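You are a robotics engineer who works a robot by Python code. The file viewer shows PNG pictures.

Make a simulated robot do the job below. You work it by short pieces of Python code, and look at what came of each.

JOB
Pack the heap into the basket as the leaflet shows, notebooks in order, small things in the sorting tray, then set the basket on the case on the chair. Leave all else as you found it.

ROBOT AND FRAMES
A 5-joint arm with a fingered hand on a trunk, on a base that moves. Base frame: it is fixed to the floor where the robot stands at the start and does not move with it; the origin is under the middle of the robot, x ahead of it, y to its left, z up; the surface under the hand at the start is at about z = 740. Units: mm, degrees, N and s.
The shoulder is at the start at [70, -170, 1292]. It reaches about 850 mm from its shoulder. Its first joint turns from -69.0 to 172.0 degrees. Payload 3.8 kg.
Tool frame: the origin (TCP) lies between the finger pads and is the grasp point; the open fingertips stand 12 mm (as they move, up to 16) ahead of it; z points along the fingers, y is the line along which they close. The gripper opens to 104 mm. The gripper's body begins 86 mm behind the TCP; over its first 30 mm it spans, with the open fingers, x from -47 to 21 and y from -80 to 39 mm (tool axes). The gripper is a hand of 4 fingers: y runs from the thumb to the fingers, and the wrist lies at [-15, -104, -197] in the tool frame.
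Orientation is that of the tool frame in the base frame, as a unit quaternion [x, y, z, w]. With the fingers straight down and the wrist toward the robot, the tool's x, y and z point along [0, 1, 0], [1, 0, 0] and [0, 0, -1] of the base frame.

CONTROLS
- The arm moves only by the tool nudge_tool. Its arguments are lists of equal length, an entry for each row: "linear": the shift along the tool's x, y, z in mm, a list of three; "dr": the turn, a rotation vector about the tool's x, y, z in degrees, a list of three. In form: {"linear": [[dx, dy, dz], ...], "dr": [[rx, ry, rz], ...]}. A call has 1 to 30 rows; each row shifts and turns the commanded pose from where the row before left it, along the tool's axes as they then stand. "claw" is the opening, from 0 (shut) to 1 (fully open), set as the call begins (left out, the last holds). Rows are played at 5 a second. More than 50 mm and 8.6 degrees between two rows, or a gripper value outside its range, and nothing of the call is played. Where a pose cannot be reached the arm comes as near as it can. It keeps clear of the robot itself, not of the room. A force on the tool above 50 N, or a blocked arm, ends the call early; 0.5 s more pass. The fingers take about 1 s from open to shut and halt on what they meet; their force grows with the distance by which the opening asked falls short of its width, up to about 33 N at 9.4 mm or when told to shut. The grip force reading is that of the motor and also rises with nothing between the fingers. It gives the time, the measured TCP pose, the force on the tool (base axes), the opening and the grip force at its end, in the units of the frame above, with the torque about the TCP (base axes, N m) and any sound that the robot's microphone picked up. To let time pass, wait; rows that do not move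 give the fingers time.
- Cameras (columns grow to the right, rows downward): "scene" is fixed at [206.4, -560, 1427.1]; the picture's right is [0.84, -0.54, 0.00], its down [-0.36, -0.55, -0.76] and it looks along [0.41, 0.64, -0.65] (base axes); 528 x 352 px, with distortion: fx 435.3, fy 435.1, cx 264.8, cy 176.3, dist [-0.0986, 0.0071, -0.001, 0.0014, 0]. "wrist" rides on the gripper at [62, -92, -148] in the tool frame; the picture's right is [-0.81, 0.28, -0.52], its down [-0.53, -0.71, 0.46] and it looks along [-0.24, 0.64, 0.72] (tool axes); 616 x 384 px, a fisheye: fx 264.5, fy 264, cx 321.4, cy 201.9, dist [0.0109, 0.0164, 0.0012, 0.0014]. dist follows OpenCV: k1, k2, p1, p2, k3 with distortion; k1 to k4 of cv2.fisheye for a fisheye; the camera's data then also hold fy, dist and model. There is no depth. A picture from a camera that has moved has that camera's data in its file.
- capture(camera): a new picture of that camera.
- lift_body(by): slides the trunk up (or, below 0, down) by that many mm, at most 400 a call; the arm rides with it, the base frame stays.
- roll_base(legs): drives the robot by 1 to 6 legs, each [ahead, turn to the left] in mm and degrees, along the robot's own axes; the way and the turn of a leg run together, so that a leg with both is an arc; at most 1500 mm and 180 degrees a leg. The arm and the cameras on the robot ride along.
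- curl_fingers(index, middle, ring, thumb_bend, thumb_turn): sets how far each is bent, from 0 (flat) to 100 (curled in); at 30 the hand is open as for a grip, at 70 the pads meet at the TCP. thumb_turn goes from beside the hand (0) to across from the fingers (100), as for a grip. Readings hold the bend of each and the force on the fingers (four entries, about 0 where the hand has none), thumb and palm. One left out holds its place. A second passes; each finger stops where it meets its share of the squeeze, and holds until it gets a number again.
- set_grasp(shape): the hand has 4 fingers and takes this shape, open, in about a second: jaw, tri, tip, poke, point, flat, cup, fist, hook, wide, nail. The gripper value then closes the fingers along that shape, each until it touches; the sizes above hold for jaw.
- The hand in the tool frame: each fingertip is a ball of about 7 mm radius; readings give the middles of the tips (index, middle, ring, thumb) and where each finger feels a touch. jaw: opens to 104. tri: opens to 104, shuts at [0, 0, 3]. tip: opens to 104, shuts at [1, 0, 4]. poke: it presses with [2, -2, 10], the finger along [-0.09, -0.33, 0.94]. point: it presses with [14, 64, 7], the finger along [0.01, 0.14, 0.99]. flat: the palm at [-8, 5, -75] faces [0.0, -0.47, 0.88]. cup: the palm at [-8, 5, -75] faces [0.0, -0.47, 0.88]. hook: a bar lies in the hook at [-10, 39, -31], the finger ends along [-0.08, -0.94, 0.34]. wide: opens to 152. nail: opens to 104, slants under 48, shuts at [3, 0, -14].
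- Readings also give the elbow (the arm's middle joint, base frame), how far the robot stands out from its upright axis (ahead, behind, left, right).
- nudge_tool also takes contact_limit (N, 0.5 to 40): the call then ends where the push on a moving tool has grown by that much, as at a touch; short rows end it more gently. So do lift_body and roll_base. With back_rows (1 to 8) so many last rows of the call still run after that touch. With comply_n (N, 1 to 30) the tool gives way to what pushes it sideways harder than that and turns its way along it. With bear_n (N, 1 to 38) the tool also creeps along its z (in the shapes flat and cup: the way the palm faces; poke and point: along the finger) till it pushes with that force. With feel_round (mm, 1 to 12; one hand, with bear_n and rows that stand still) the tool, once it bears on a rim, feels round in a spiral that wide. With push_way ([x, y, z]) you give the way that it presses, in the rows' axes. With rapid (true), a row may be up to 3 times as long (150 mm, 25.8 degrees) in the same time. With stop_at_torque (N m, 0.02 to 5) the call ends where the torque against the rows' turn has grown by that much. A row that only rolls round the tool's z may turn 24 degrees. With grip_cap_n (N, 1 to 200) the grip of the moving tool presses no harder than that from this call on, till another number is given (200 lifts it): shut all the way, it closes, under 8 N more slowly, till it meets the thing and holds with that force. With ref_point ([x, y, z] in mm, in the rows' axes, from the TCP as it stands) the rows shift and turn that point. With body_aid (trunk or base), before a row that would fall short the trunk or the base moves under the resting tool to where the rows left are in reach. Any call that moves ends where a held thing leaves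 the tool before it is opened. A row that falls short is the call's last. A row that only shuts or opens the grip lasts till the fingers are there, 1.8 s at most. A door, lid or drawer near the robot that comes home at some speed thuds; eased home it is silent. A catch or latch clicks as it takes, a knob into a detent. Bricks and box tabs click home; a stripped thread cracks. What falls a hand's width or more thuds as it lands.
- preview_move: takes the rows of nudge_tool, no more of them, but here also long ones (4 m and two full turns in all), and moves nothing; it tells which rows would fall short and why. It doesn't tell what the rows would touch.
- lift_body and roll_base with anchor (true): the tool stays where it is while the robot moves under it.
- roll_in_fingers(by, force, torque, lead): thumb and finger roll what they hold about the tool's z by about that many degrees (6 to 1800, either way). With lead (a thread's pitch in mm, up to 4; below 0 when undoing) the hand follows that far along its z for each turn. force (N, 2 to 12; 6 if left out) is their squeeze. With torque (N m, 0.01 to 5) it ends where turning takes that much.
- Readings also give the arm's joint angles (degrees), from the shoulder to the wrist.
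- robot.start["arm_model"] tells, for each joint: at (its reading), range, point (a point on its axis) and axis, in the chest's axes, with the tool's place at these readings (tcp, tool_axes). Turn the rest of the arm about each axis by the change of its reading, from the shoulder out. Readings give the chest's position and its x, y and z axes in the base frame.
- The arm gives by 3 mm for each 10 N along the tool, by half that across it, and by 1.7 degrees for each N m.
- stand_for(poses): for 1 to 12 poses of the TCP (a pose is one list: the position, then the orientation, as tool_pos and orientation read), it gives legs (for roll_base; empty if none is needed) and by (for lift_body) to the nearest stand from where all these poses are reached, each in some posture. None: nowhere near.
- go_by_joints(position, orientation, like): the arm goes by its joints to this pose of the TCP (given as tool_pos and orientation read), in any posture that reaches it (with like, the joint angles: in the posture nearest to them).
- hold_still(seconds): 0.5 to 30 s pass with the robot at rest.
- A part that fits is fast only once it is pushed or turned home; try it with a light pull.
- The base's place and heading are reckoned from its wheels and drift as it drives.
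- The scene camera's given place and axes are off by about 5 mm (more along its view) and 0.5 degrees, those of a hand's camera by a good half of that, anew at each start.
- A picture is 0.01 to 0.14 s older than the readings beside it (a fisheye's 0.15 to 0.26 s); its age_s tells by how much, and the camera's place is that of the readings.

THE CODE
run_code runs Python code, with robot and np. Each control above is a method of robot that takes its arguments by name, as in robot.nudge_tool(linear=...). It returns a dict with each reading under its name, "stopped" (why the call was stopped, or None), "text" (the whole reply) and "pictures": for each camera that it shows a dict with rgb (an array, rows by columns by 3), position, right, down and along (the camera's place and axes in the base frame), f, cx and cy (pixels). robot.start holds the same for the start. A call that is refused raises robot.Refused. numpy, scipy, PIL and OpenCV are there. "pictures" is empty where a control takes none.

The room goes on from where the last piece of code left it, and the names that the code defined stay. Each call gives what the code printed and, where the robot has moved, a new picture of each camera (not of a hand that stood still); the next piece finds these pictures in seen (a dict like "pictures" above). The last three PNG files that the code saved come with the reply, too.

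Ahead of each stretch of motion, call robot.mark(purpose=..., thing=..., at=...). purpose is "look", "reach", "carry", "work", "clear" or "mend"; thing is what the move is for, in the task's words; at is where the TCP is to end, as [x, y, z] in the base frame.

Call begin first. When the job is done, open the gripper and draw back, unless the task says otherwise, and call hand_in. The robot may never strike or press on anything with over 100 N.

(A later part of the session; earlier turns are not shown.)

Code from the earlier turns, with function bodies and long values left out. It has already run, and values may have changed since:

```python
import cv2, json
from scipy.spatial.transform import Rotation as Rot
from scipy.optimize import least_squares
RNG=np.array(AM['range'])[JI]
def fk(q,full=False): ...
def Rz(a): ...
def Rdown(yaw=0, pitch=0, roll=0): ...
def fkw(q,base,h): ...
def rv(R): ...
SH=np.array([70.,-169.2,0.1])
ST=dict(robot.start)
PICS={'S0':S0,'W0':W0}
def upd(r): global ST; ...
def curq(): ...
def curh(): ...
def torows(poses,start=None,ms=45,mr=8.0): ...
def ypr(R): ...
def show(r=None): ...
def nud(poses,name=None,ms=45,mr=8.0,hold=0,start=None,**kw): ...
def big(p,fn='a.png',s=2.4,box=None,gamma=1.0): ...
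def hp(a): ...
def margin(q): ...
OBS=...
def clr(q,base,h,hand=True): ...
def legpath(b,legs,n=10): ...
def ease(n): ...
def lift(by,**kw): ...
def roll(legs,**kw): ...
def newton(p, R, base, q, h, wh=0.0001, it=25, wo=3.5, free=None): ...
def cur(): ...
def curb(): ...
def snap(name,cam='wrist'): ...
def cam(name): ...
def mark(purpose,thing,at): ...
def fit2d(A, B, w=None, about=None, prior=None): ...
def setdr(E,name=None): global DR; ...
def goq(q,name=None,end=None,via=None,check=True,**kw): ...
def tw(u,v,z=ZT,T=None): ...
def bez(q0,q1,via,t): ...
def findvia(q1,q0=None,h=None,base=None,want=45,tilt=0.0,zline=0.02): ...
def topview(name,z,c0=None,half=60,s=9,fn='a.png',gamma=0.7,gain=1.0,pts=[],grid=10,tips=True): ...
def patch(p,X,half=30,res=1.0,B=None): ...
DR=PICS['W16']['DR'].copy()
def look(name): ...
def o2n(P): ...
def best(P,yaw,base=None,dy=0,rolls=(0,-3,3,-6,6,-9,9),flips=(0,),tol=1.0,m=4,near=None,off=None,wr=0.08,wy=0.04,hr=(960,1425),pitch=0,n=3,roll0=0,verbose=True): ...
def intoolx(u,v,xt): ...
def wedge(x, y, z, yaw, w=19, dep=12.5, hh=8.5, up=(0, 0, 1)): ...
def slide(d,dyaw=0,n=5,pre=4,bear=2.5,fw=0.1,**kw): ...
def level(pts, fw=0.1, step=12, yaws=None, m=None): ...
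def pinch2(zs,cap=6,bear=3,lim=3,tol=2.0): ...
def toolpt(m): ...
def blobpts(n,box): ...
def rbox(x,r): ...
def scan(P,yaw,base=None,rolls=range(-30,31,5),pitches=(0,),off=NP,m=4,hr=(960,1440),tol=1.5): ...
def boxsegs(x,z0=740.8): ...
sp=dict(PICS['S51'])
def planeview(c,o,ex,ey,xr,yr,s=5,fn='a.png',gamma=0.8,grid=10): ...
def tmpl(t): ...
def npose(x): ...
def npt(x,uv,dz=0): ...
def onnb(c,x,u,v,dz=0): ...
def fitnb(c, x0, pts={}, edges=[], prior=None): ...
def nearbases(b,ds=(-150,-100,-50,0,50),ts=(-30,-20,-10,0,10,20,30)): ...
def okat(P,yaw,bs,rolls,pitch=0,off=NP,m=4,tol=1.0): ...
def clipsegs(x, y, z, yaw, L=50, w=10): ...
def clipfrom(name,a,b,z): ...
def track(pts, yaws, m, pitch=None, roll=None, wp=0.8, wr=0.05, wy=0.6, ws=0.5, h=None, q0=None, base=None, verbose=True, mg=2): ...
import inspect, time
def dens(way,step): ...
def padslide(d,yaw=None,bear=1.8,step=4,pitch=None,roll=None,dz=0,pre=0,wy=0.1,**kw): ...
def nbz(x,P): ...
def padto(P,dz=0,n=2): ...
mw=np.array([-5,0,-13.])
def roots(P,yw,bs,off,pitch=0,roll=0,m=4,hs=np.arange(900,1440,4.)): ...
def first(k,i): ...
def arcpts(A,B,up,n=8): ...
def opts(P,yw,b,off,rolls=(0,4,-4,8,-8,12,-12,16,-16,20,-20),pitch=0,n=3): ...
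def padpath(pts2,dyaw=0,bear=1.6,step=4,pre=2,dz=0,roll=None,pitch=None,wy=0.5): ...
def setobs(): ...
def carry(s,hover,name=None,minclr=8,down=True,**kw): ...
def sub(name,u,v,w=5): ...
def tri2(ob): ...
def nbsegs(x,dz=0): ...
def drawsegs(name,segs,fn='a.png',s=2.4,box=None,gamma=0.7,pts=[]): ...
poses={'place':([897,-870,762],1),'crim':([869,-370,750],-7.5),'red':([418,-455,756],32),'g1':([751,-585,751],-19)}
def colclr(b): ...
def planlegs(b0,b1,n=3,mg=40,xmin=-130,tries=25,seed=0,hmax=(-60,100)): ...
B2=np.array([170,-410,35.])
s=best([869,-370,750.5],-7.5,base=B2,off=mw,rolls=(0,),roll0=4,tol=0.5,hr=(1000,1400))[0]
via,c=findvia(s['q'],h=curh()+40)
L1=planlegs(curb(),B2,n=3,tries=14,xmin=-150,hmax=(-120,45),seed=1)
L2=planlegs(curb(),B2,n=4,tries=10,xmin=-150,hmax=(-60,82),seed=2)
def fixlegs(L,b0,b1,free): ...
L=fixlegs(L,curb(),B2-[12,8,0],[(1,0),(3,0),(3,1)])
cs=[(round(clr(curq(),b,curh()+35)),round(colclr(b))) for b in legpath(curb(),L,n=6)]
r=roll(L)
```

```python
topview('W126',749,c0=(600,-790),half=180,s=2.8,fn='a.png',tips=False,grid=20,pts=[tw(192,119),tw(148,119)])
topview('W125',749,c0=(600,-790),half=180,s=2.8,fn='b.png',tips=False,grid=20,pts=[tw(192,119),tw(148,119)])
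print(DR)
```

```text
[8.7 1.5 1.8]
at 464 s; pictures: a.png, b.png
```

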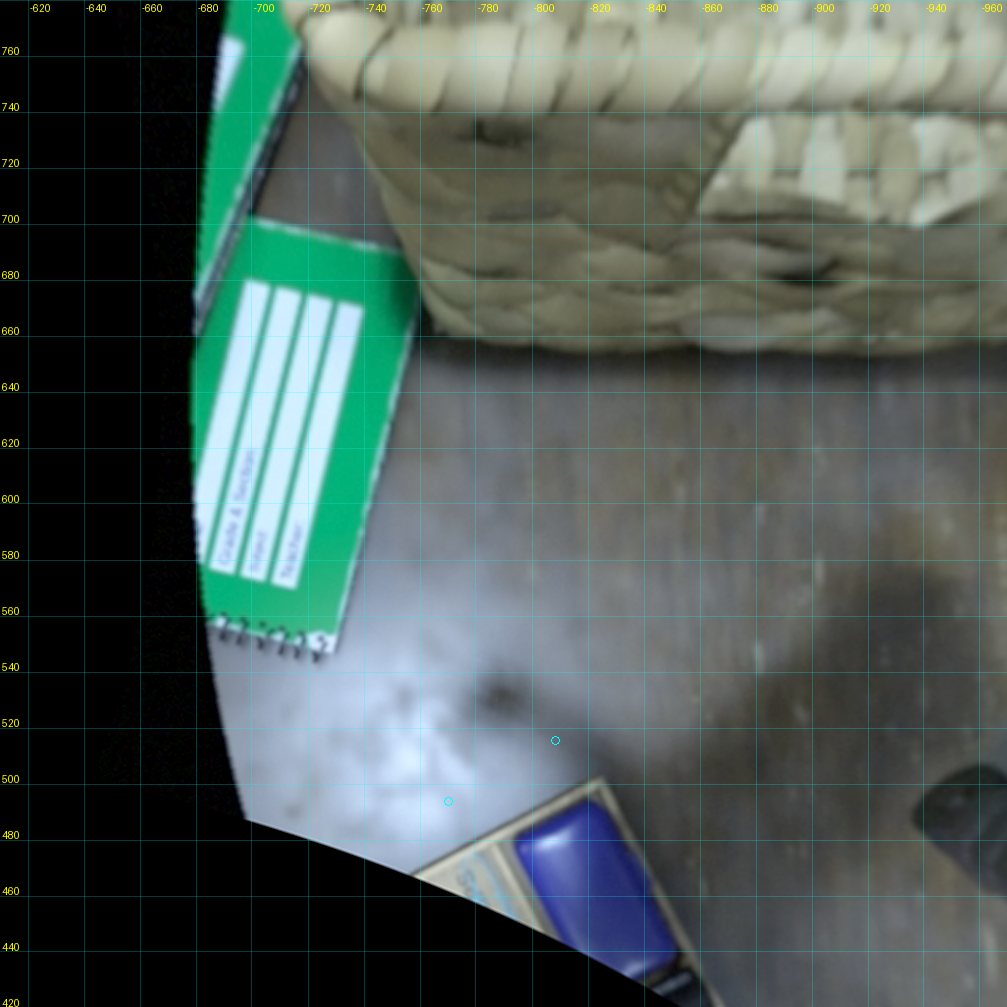

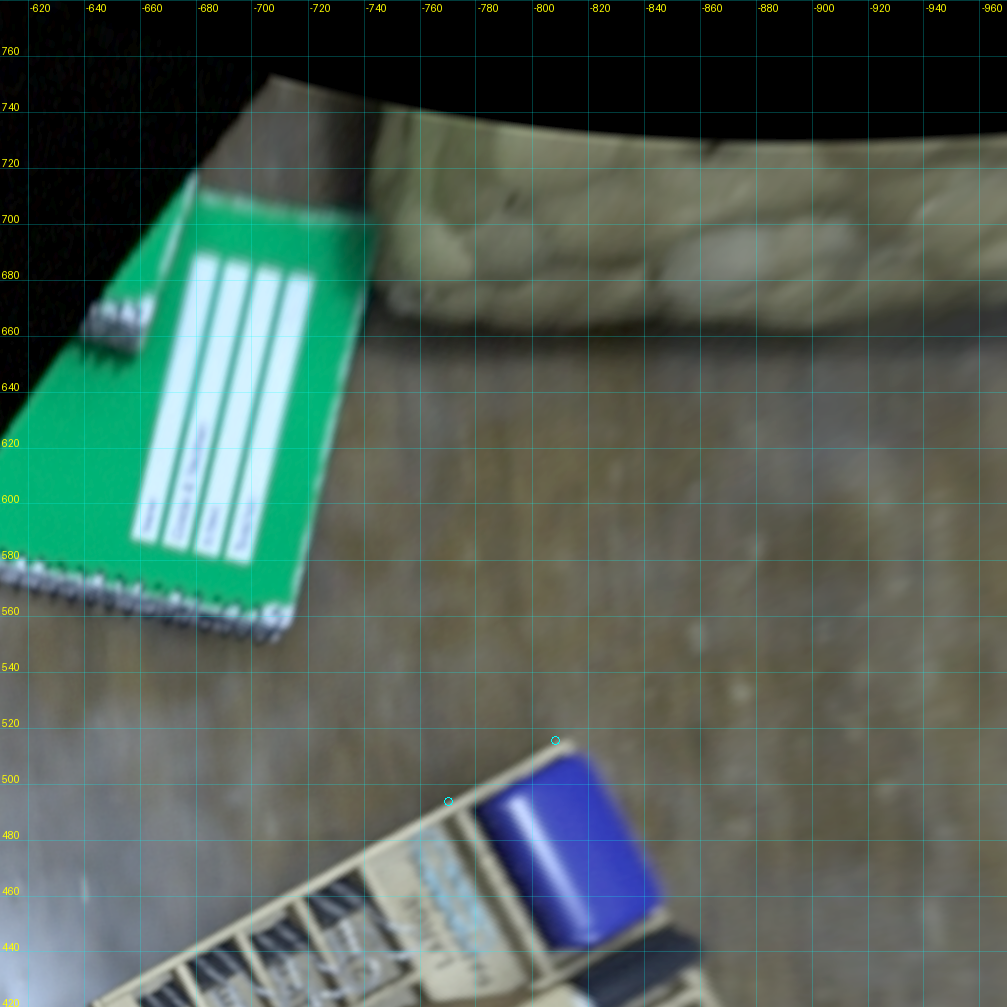

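```python
E=fit2d(np.array([(546.5,-730),(570,-716),(671,-740),(680,-698),(502,-825)]),np.array([(558,-715),(579,-700.5),(682,-723),(689,-681),(515,-812)]));print(E)
```

```text
(array([-6. ,  1.7,  1.3]), array([1.1, 1.4, 0.3, 0.9, 0.5]))
at 464 s; pictures: none, as the robot has not moved
```

```python
setdr(E[0],'W126');print(curb(),colclr(curb()))
b=curb()
for d in (0,10,20):
    bb=legpath(b,[(d,0)])[-1];print(np.round(bb),round(colclr(bb)))
    for k,(P,yw) in poses.items(): print('   ',k,[(ro,a[0],a[1]) for ro in (-4,-2,0,2,4,6,8) for a in roots(P,yw,[bb],mw,roll=ro)[0]])
```

```text
[ 155.5 -420.7   35.3] 45.71397260151181
[ 156. -421.   35.] 46
    place [(2, 1028, 7), (4, 1016, 7), (6, 1000, 8), (8, 980, 9)]
    crim [(2, 952, 9), (2, 992, 14), (4, 1108, 33), (6, 1168, 43), (8, 1220, 42)]
    red [(2, 1312, 17)]
    g1 [(-4, 1292, 53), (-2, 1308, 57), (0, 1320, 56), (2, 1336, 55), (4, 1352, 54), (6, 1368, 53), (8, 1384, 52)]
[ 164. -415.   35.] 37
    place [(4, 1028, 7), (6, 1012, 10), (8, 996, 10)]
    crim [(2, 1056, 22), (4, 1128, 35), (6, 1184, 43), (8, 1232, 42)]
    red [(2, 1336, 17)]
    g1 [(-4, 1296, 53), (-2, 1308, 55), (0, 1324, 56), (2, 1336, 56), (4, 1352, 55), (6, 1364, 54), (8, 1384, 53)]
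[ 172. -409.   35.] 29
    place [(2, 1048, 9), (4, 1036, 11), (6, 1024, 11), (8, 1008, 12)]
    crim [(2, 1088, 26), (4, 1148, 37), (6, 1196, 43), (8, 1244, 42)]
    red [(2, 1356, 18), (4, 1216, 4)]
    g1 [(-4, 1296, 53), (-2, 1308, 53), (0, 1324, 54), (2, 1336, 54), (4, 1348, 54), (6, 1364, 55), (8, 1380, 53)]
at 464 s; pictures: none, as the robot has not moved
```

```python
mark('look','basket',[890,-870,1000])
roll([(15,0)])
sp=best([897,-870,762],1,off=mw,rolls=(0,),roll0=4,tol=0.5,hr=(940,1200))[0]
via,c=findvia(sp['q']);assert c>15
goq(sp['q'],via=via)
lift(-120);look('W127')
lift(-100);look('W128')
big(PICS['W127'],'a.png',s=2.2,gamma=0.7);big(PICS['W128'],'b.png',s=2.2,gamma=0.7)
```

```text
t 465.1 p [ 547.9 -875.3  849.8] ypr [-47.8  -0.2  -7. ] q [-50.9  49.3  78.2 -41.3 116.3] h 1457.6 base [ 164.1 -414.8   35.3] F [0.2, 0.7, 0.5] M [0.04, -0.04, 0.04] w 12.7 gf 0.1 ff [0.0, 0.1, 0.0, 0.1, 0.0, 0.0] stop None
Traceback (most recent call last):
  File "code255", line 3, in <module>
    sp=best([897,-870,762],1,off=mw,rolls=(0,),roll0=4,tol=0.5,hr=(940,1200))[0]
       ~~~~~~~~~~~~~~~~~~~~~~~~~~~~~~~~~~~~~~~~~~~~~~~~~~~~~~~~~~~~~~~~~~~~~~^^^
IndexError: list index out of range
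at 465 s; pictures: scene, wrist
```

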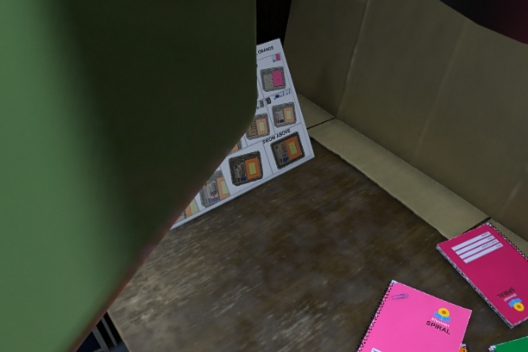

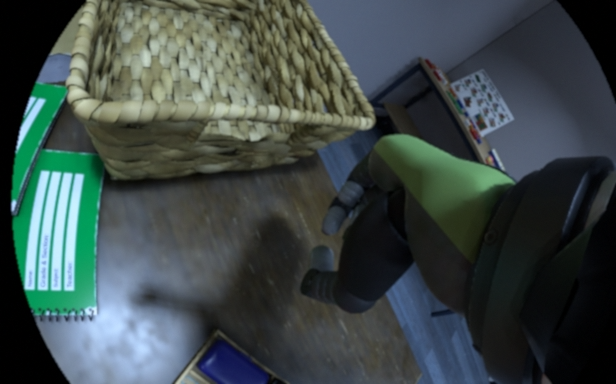

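```python
def exact(P,yw,off,roll=0,pitch=0,base=None,m=3,pick=-1,hs=np.arange(900,1470,4.),verbose=True,near=None):
    base=curb() if base is None else np.array(base,float);R=Rdown(yw,pitch,roll);P=np.array(P,float);p=P-R@off;out=[]
    for h,m_,q in roots(P,yw,[base],off,pitch=pitch,roll=roll,m=m,hs=hs)[0]:
        q,h,ep,er=newton(p,R,base,q,h)
        if ep<0.5 and er<0.3: out.append(dict(q=q,h=h,p=p,R=R,P=P,off=off,yaw=yw,roll=roll,m=margin(q),d=0,er=er,c=0))
    if verbose:
        for o in out: print('  yaw',yw,'roll',roll,'pitch',pitch,'h',round(o['h']),'m',round(o['m']),'q',np.round(o['q']))
    if not out: return None
    if near is not None: return min(out,key=lambda o:abs(o['h']-near))
    return sorted(out,key=lambda o:o['h'])[pick]
for ro in (0,2,4,6,8): exact([897,-870,762],1,mw,roll=ro)
print(RNG)
```

```text
yaw 1 roll 2 pitch 0 h 1042 m 5 q [-61. 100.  35.  36. 130.]
  yaw 1 roll 4 pitch 0 h 1030 m 7 q [-59. 100.  33.  40. 131.]
  yaw 1 roll 6 pitch 0 h 1016 m 8 q [-58. 100.  30.  44. 131.]
  yaw 1 roll 8 pitch 0 h 999 m 9 q [-57. 100.  27.  48. 133.]
[[ -66.  170.]
 [ -23.  147.]
 [   2.  144.]
 [-115.  115.]
 [-172.  172.]]
at 465 s; pictures: none, as the robot has not moved
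```

```python
sp=exact([897,-870,762],1,mw,roll=4)
via,c=findvia(sp['q']);assert c>15
goq(sp['q'],via=via)
lift(-130);look('W127')
lift(-110);look('W128')
big(PICS['W127'],'a.png',s=2.2,gamma=0.7);big(PICS['W128'],'b.png',s=2.2,gamma=0.7)
```

```text
yaw 1 roll 4 pitch 0 h 1030 m 7 q [-59. 100.  33.  40. 131.]
via [-2.5  7.8  2.5  3.3  0.4] clear [87, 48, 30, 54, 74, 97, 121, 145, 168, 192, 215, 239, 263, 286, 310] tilt 5.5
t 468.9 p [ 898.6 -863.3 1177.4] ypr [ 0.9 -0.2  4.2] q [-59.6  99.8  32.2  40.7 130.9] h 1456.4 base [ 167.3 -412.1   35.3] F [0.3, -0.3, 0.1] M [-0.02, 0.01, 0.0] w 12.7 gf 0.1 ff [0.0, 0.0, 0.1, 0.0, 0.1, 0.0] stop None
    ["joints allow a turn about the tool's z of: [0.0, 0.0]"]
t 470.9 p [ 899.  -861.2 1048.4] ypr [ 0.9 -0.1  4.1] q [-59.6  99.8  32.5  40.3 130.8] h 1328.3 base [ 166.7 -412.4   35.3] F [0.0, 1.1, 0.1] M [0.03, 0.0, -0.03] w 12.7 gf 0.0 ff [0.0, 0.1, 0.0, 0.0, 0.1, 0.0] stop None
t 473.2 p [ 900.  -863.8  938.2] ypr [ 0.9 -0.2  4.1] q [-59.6  99.7  32.4  40.4 130.7] h 1218.6 base [ 167.  -412.2   35.3] F [0.5, 0.4, 0.5] M [0.01, -0.01, 0.03] w 12.7 gf 0.0 ff [0.0, 0.0, 0.0, 0.1, 0.1, 0.0] stop None
at 474 s; pictures: scene, wrist, a.png, b.png
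```

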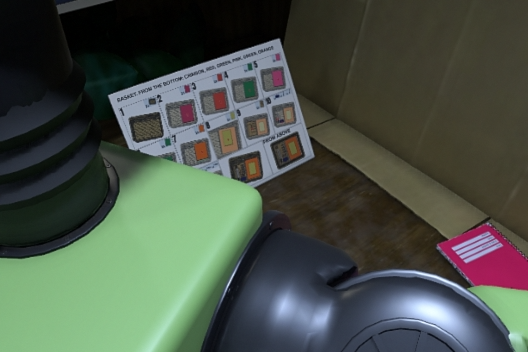

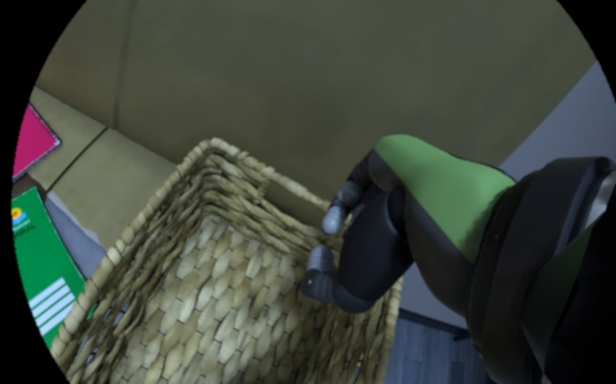

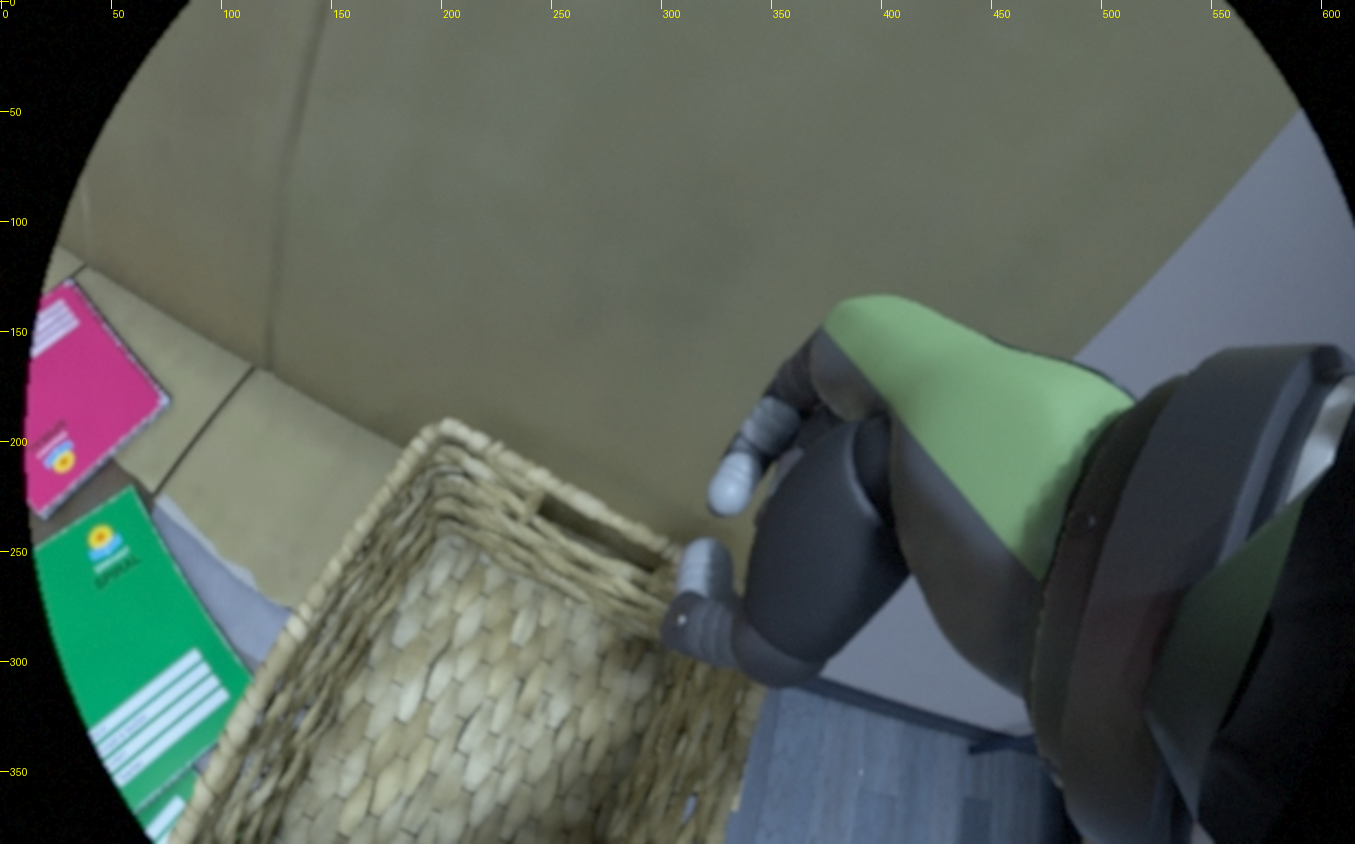

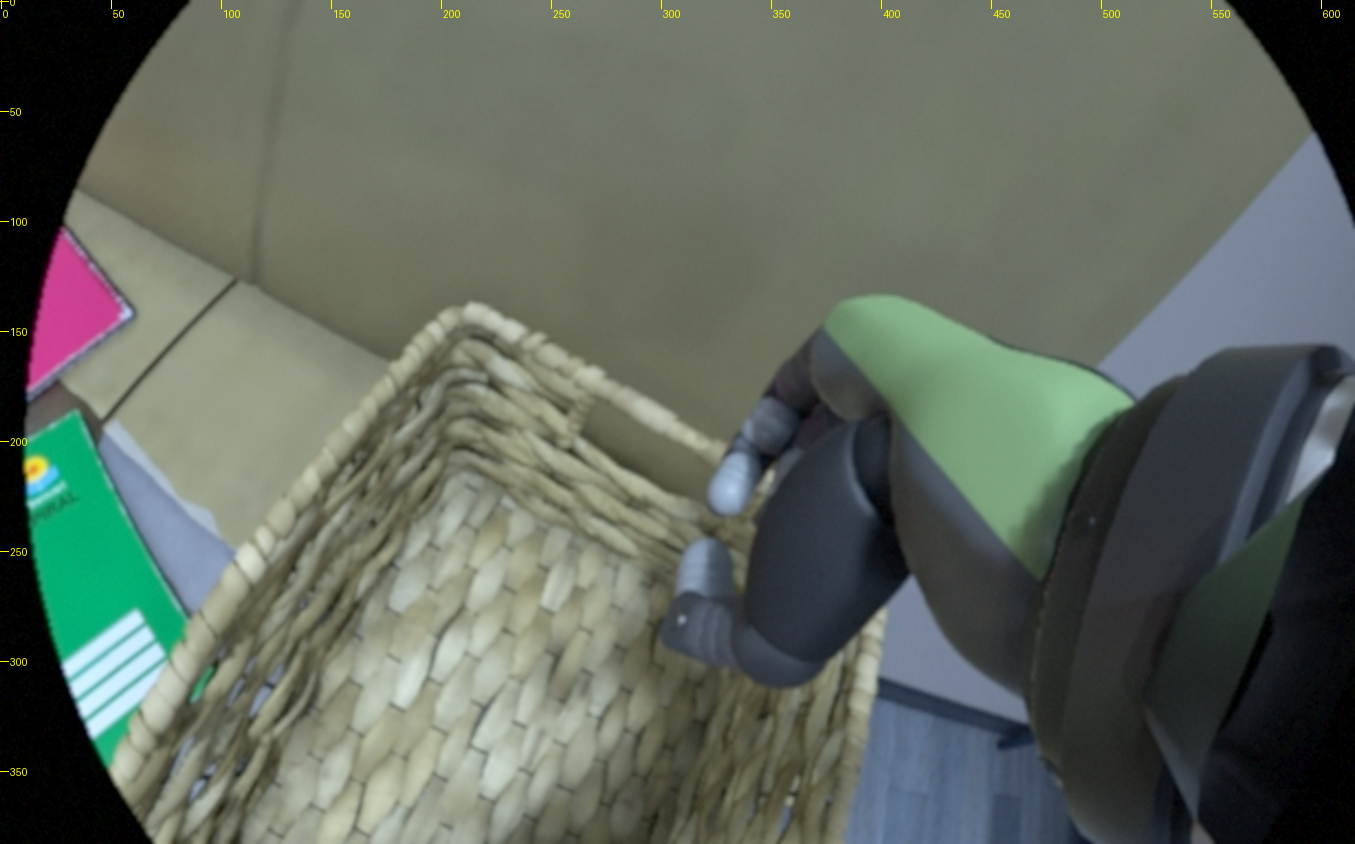

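```python
def zscan(na,nb,xy,zs,half=25):
    out=[]
    for z in zs:
        A=patch(cam(na),np.array([*xy,z],float),half);Bp=patch(cam(nb),np.array([*xy,z],float),half)
        if A is None or Bp is None: out.append(-1);continue
        a=hp(A)[2:-2,2:-2];out.append(cv2.matchTemplate(hp(Bp),a,cv2.TM_CCOEFF_NORMED).max())
    out=np.array(out);return zs[out.argmax()],round(float(out.max()),2)
snap('W128b')
for xy in [(850,-800),(900,-800),(850,-870),(920,-870),(820,-900),(870,-930)]: print(xy,zscan('W127','W128',xy,np.arange(735,790,1.)),zscan('W126','W128',xy,np.arange(735,790,1.)))
topview('W128',752,c0=(850,-865),half=170,s=3,fn='a.png',tips=False,grid=20)
topview('W127',752,c0=(850,-865),half=170,s=3,fn='b.png',tips=False,grid=20)
topview('W127',868,c0=(850,-865),half=170,s=3,fn='c.png',tips=False,grid=20)
```

```text
(850, -800) (np.float64(779.0), 0.98) (np.float64(752.0), 0.94)
(900, -800) (np.float64(766.0), 0.98) (np.float64(751.0), 0.95)
(850, -870) (np.float64(758.0), 0.97) (np.float64(750.0), 0.89)
(920, -870) (np.float64(735.0), 0.93) (np.float64(750.0), 0.86)
(820, -900) (np.float64(735.0), -1.0) (np.float64(735.0), -1.0)
(870, -930) (np.float64(738.0), 0.95) (np.float64(754.0), 0.86)
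at 474 s; pictures: a.png, b.png, c.png
```

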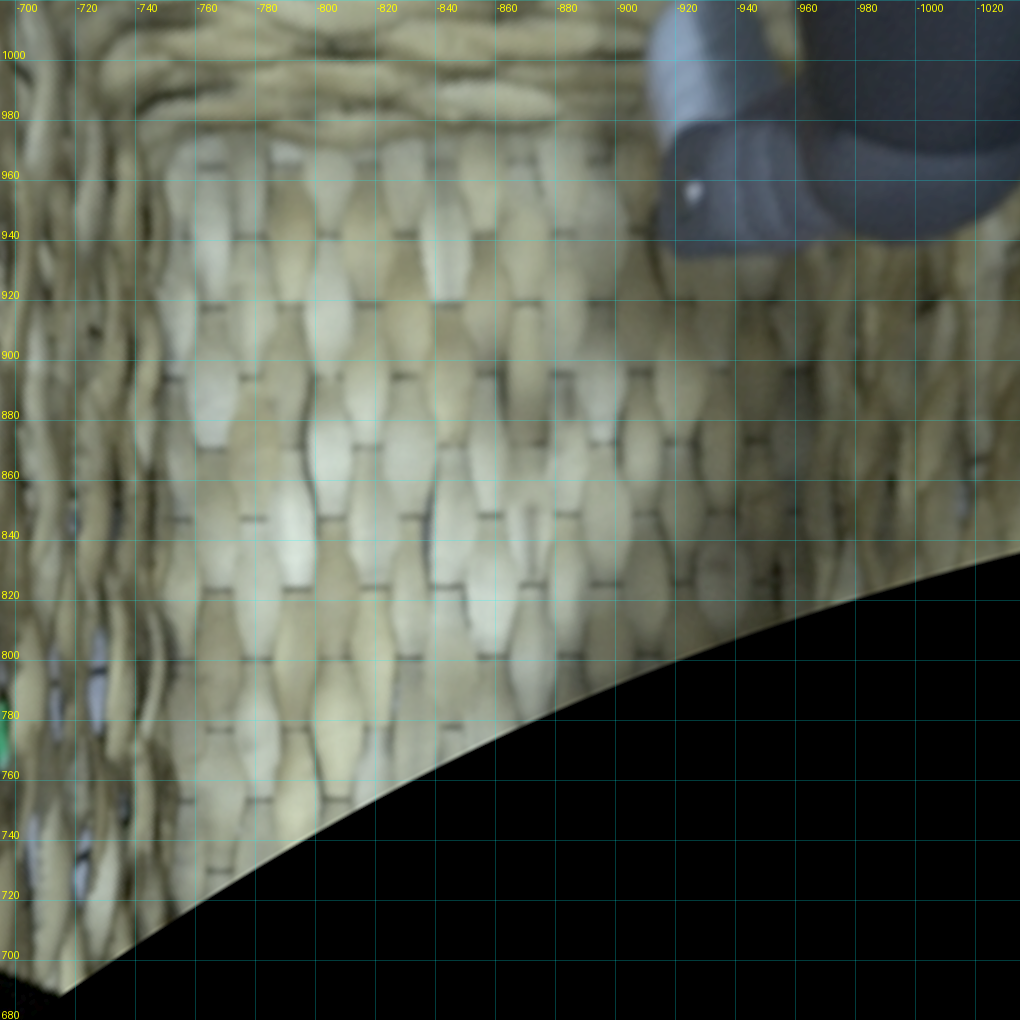

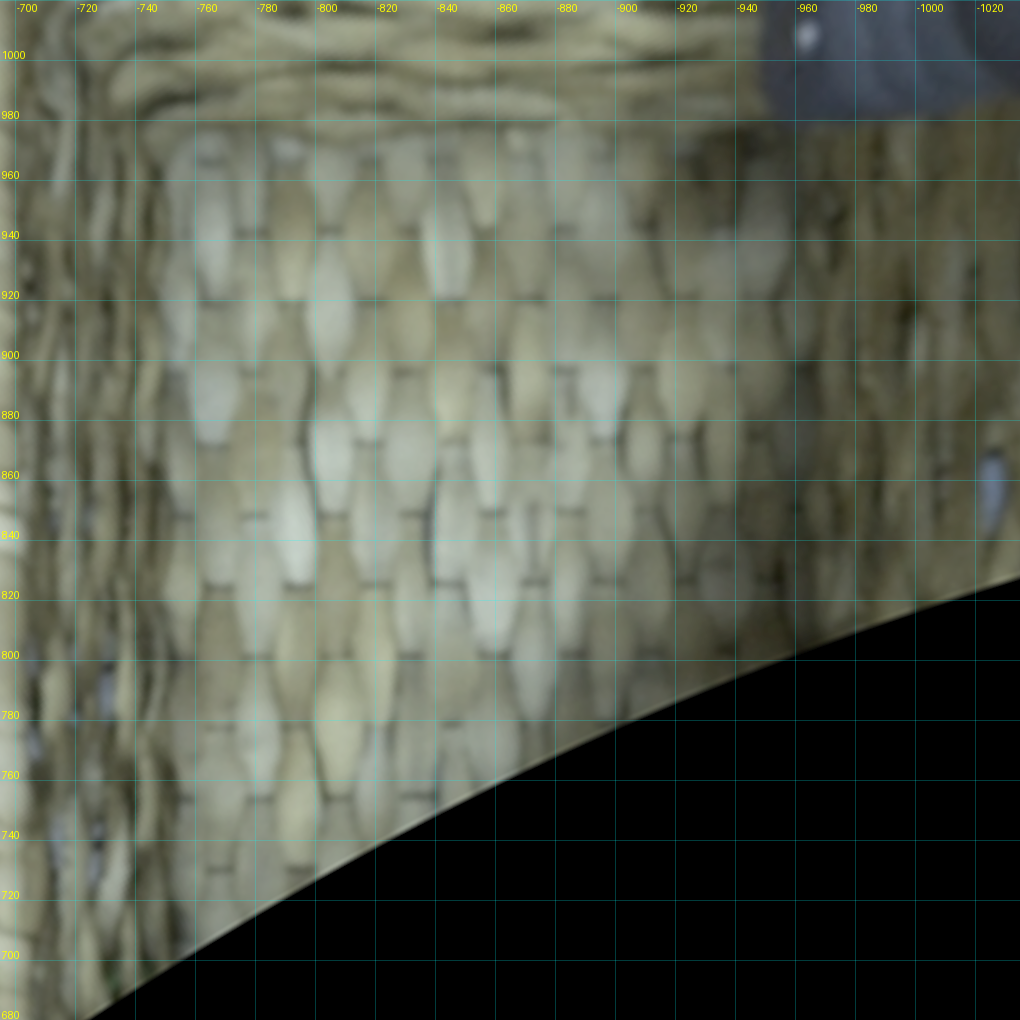

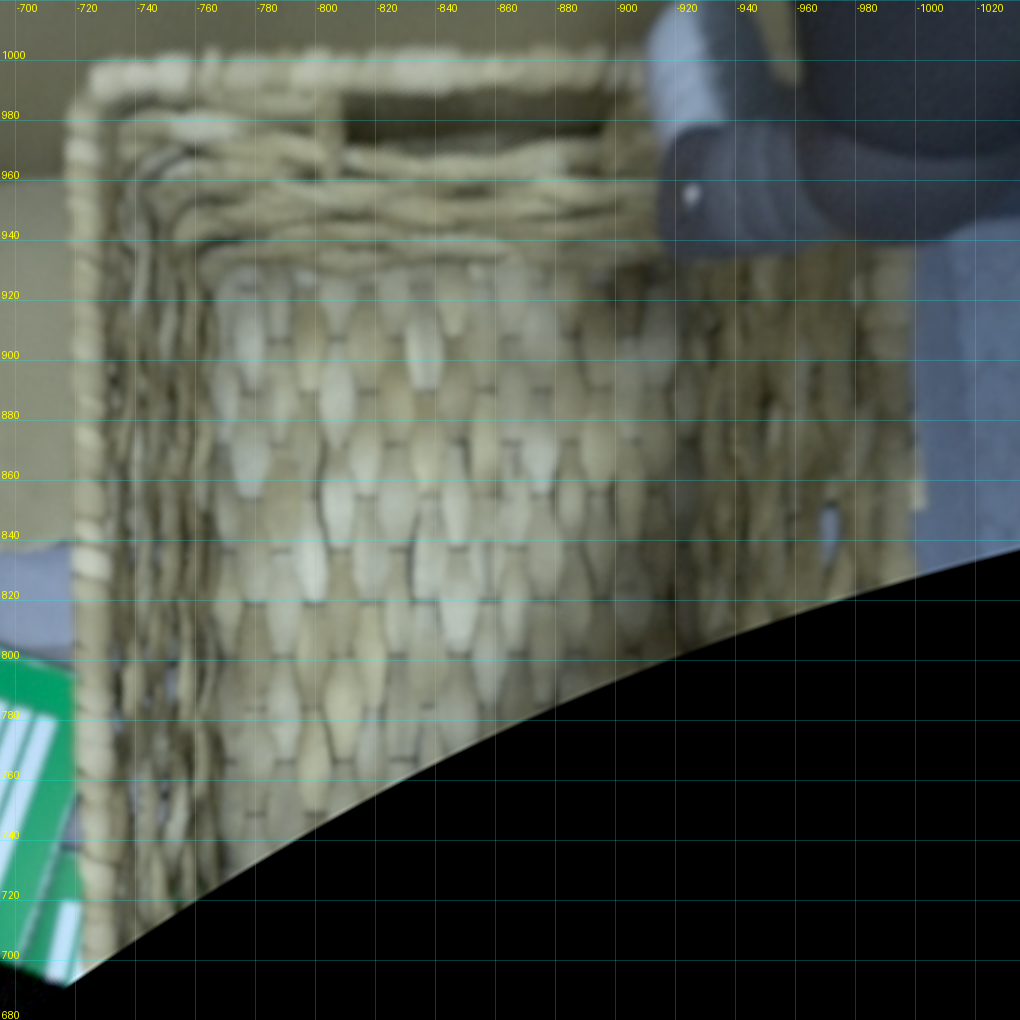

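```python
topview('W126',868,c0=(780,-865),half=170,s=3,fn='a.png',tips=False,grid=20)
topview('W126',745,c0=(780,-865),half=170,s=3,fn='b.png',tips=False,grid=20)
big(PICS['W126'],'c.png',s=3.6,box=(40,0,400,190),gamma=0.7)
```

```text
at 474 s; pictures: a.png, b.png, c.png
```

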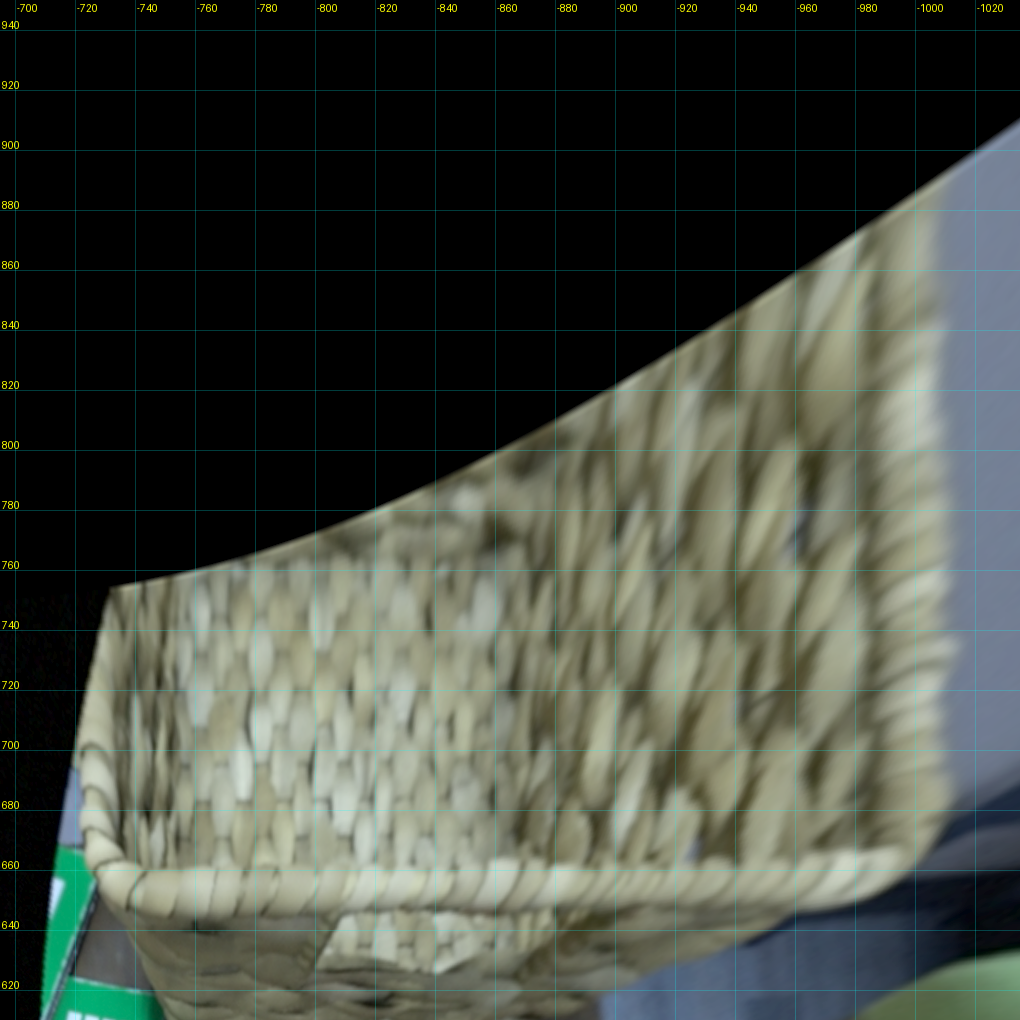

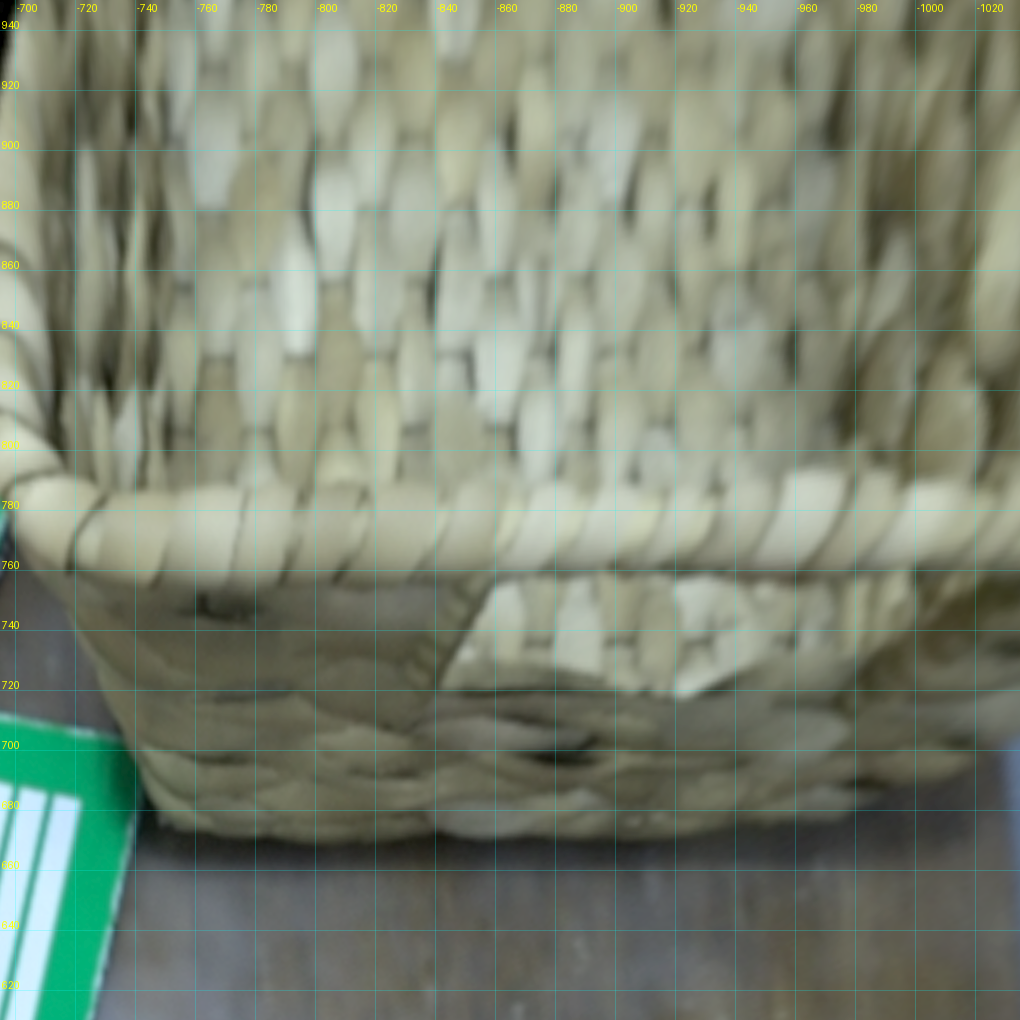

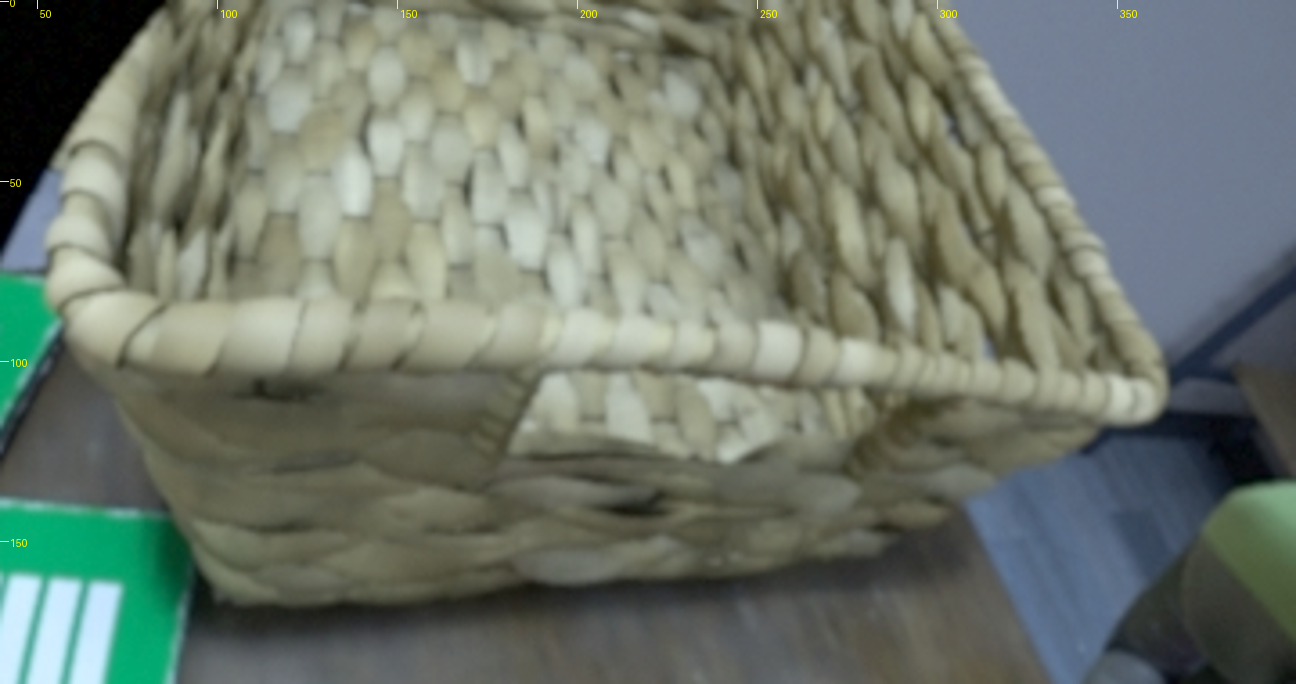

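```python
OBS['basket']=(644,1006,-1006,-715,876)
s=exact([869,-370,750.5],-7.5,mw,roll=4.5)
mark('reach','crimson notebook',s['p'])
via,c=findvia(s['q'],zline=0.08);P=np.array([fkw(bez(curq(),s['q'],via,t),curb(),curh())[0] for t in np.linspace(0,1,11)]);print(P.round())
cs=[clr(bez(curq(),s['q'],via,t),curb(),curh()) for t in np.linspace(0,1,41)];print(min(cs))
assert min(cs)>12
goq(s['q'],via=via,end=(s['p']+[0,0,curh()-s['h']],s['R']))
r=upd(robot.set_grasp(shape='wide'));show(r);print(ST['fingertips'],ST['bend'])
look('W129');topview('W129',752.3,c0=(870,-370),half=130,s=4,fn='a.png',grid=20)
```

```text
yaw -7.5 roll 4.5 pitch 0 h 1154 m 39 q [ 24.  21.  82. -76.  41.]
via [ 1.9  7.6  8.9 35.8 13.9] clear [68, 50, 34, 20, 9, 30, 17, 30, 42, -804, -815, -831, -852, 41, 44] tilt 44.3
[[ 899. -862.  938.]
 [ 883. -812.  915.]
 [ 878. -761.  901.]
 [ 883. -712.  891.]
 [ 897. -665.  886.]
 [ 918. -621.  881.]
 [ 940. -580.  875.]
 [ 956. -540.  862.]
 [ 958. -494.  841.]
 [ 932. -436.  817.]
 [ 870. -364.  803.]]
-861.5483260028509
Traceback (most recent call last):
  File "code260", line 6, in <module>
    assert min(cs)>12
           ^^^^^^^^^^
AssertionError
at 474 s; pictures: none, as the robot has not moved
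```

```python
from scipy.interpolate import CubicSpline
from scipy.sparse import lil_matrix
def wallx(y): return np.minimum(990-0.055*(y+365),1008)
BOXES=lambda:[(OBS[k][0],OBS[k][1],OBS[k][2],OBS[k][3],OBS[k][4]) for k in OBS]+[(340,790,85,250,1025)]
def sdf(P):
    d=[wallx(P[:,1])-P[:,0],385-P[:,1]]
    for x0,x1,y0,y1,zt in BOXES()+[(230,1100,-1035,400,741)]:
        e=np.stack([np.maximum(x0-P[:,0],P[:,0]-x1),np.maximum(y0-P[:,1],P[:,1]-y1),P[:,2]-zt],1)
        d.append(np.linalg.norm(np.maximum(e,0),axis=1)+np.minimum(e.max(1),0))
    return np.min(d,0)
HW=np.array([(x,y,z) for x in (-38,15) for y,z in ((92,-6),(45,-5),(0,12),(-45,-5),(-92,-6))]+[(92,-92,-148),(62,-122,-148),(62,-92,-123),(-47,-80,-100),(-47,50,-70)],float)
NBP=np.array([(x-5,y,-6) for x in (-104,-52,0,52,104) for y in (-76,0,76)],float)
def armpts(q,base,h,TP):
    p,R,pts,axs=fk(q,True);B=Rz(base[2]);o=np.array([base[0],base[1],h])
    return (p+TP@R.T)@B.T+o,np.array([pts[3],(pts[3]+pts[2])/2,pts[2],(pts[2]+SH)/2])@B.T+o,B@p+o,B@R
RAD=np.array([55,60,80,70.])
def plan(q1,h=None,TP=None,wt=0.5,want=35,N=14,q0=None,base=None,init=None,verbose=True,wc=0.02):
    q0=curq() if q0 is None else np.array(q0,float);h=curh() if h is None else h;base=curb() if base is None else base;TP=HW if TP is None else TP;q1=np.array(q1,float)
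    A0=armpts(q0,base,h,TP);A1=armpts(q1,base,h,TP);t=np.linspace(0,1,N+2)[1:-1]
    c0=min(sdf(A0[0]).min(),want);c1=min(sdf(A1[0]).min(),want);need=np.minimum(want,np.minimum(c0+t*120,c1+(1-t)*120))
    def f(x):
        Q=np.vstack([q0,x.reshape(N,5),q1]);r=[];Pp=[A0[2]]
        for i in range(N):
            H,A,p,R=armpts(Q[i+1],base,h,TP);Pp.append(p);dz=R[:2,2]-A0[3][:2,2]*(1-t[i])-A1[3][:2,2]*t[i]
            pl=Rz(-base[2])@(p-[base[0],base[1],0])
            r.append([*(wt*57.3*dz),np.linalg.norm(np.maximum(0,need[i]-sdf(H)))*0.6,np.linalg.norm(np.maximum(0,25+RAD-sdf(A)))*0.5,max(0,4-margin(Q[i+1]))*4,max(0,20-Q[i+1,2]),max(0,380-np.hypot(*pl[:2]))*0.1])
        Pp=np.array(Pp+[A1[2]])
        return np.r_[np.ravel(r),(np.diff(Q,2,axis=0)*0.6).ravel(),(np.diff(Q,axis=0)*0.15).ravel(),(np.diff(Pp,axis=0)*wc*2).ravel()]
    Sp=lil_matrix((7*N+5*N+5*(N+1)+3*(N+1),5*N),dtype=int)
    for i in range(N): Sp[7*i:7*i+7,5*i:5*i+5]=1;Sp[7*N+5*i:7*N+5*i+5,max(0,5*(i-1)):min(5*N,5*(i+2))]=1
    for i in range(N+1): Sp[12*N+5*i:12*N+5*i+5,max(0,5*(i-1)):min(5*N,5*(i+1))]=1;Sp[12*N+5*(N+1)+3*i:12*N+5*(N+1)+3*i+3,max(0,5*(i-1)):min(5*N,5*(i+1))]=1
    x0=q0+(q1-q0)*t[:,None]+(0 if init is None else np.sin(np.pi*t)[:,None]*np.array(init,float))
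    r=least_squares(f,x0.ravel(),jac_sparsity=Sp,max_nfev=80);Q=np.vstack([q0,r.x.reshape(N,5),q1]);sp=CubicSpline(np.linspace(0,1,N+2),Q)
    D=[armpts(sp(u),base,h,TP) for u in np.linspace(0,1,61)];cl=np.array([sdf(a[0]).min() for a in D]);ca=min((sdf(a[1])-RAD).min() for a in D);ti=max(np.degrees(np.arccos(-a[3][2,2])) for a in D);mg=min(margin(sp(u)) for u in np.linspace(0,1,61))
    out=dict(sp=sp,clr=cl.min(),arm=ca,tilt=ti,mg=mg,cost=r.cost,h=h)
    if verbose: print('plan h %d clear %d (ends %d %d) arm %d tilt %.1f margin %.1f cost %d'%(h,cl[3:-3].min(),cl[0],cl[-1],ca,ti,mg,r.cost),[(*np.round(a[2]).astype(int).tolist(),int(ypr(a[3])[0])) for a in D[::10]])
    return out
def runplan(pl,end=None,ms=44,mr=7.8,check=True,**kw):
    sp=pl['sp'];base=curb();h=curh();a=fkw(sp(0),base,h);b=fkw(sp(1),base,h);s=cur();e=b if end is None else end
    e0=(s[0]-a[0],rv(s[1]@a[1].T));e1=(np.array(e[0])-b[0],rv(e[1]@b[1].T))
    u=np.linspace(0,1,201);F=[fkw(sp(v),base,h) for v in u];Qs=sp(u)
    w=np.r_[0,np.cumsum([max(np.linalg.norm(F[i+1][0]-F[i][0])/ms,np.degrees(np.linalg.norm(rv(F[i][1].T@F[i+1][1])))/mr,np.abs(Qs[i+1]-Qs[i]).max()/(mr*1.15)) for i in range(200)])]
    for n in range(int(w[-1])+1,200):
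        ts=np.interp(np.array(ease(n))*w[-1],w,u);ps=[s]
        for t in ts:
            p,R=fkw(sp(t),base,h);ps.append((p+e0[0]*(1-t)+e1[0]*t,Rot.from_rotvec(e0[1]*(1-t)+e1[1]*t).as_matrix()@R))
        if all(np.linalg.norm(a[0]-b[0])<=ms*1.02 and np.degrees(np.linalg.norm(rv(a[1].T@b[1])))<=mr*1.02 for a,b in zip(ps,ps[1:])): break
    L,D=torows(ps[1:]);print('rows',len(L))
    if check:
        r=robot.preview_move(linear=L[:30],dr=D[:30])
        if 'short' in r['text']: print('PREVIEW',r['text']);raise RuntimeError('not in reach')
    return nud(ps[1:],**kw)
t0=time.time()
for h in (1218,1280):
    for wt in (0.05,0.5): pl=plan(s['q'],h=h,wt=wt)
print(time.time()-t0)
```

```text
plan h 1218 clear -55 (ends 16 22) arm 33 tilt 42.0 margin 6.4 cost 878 [(899, -862, 938, 0), (885, -983, 929, -9), (891, -1086, 1003, -25), (867, -524, 849, 4), (884, -563, 834, -2), (875, -517, 815, -14), (870, -364, 802, -7)]
plan h 1218 clear -51 (ends 16 22) arm 39 tilt 38.3 margin 6.4 cost 1748 [(899, -862, 938, 0), (885, -948, 922, -5), (890, -1054, 956, -22), (867, -541, 844, 7), (884, -578, 829, -5), (874, -504, 812, -17), (870, -364, 802, -7)]
plan h 1280 clear -33 (ends 16 26) arm 61 tilt 32.9 margin 6.4 cost 486 [(899, -862, 1000, 0), (884, -907, 946, -4), (888, -981, 948, -11), (884, -581, 866, -2), (886, -609, 824, -12), (875, -528, 811, -16), (870, -364, 864, -7)]
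plan h 1280 clear 1 (ends 16 26) arm 66 tilt 25.1 margin 6.4 cost 747 [(899, -862, 1000, 0), (875, -858, 931, 1), (889, -866, 919, 1), (878, -621, 872, 0), (887, -610, 816, -22), (875, -501, 812, -21), (870, -364, 864, -7)]
104.73685145378113
at 474 s; pictures: none, as the robot has not moved
```

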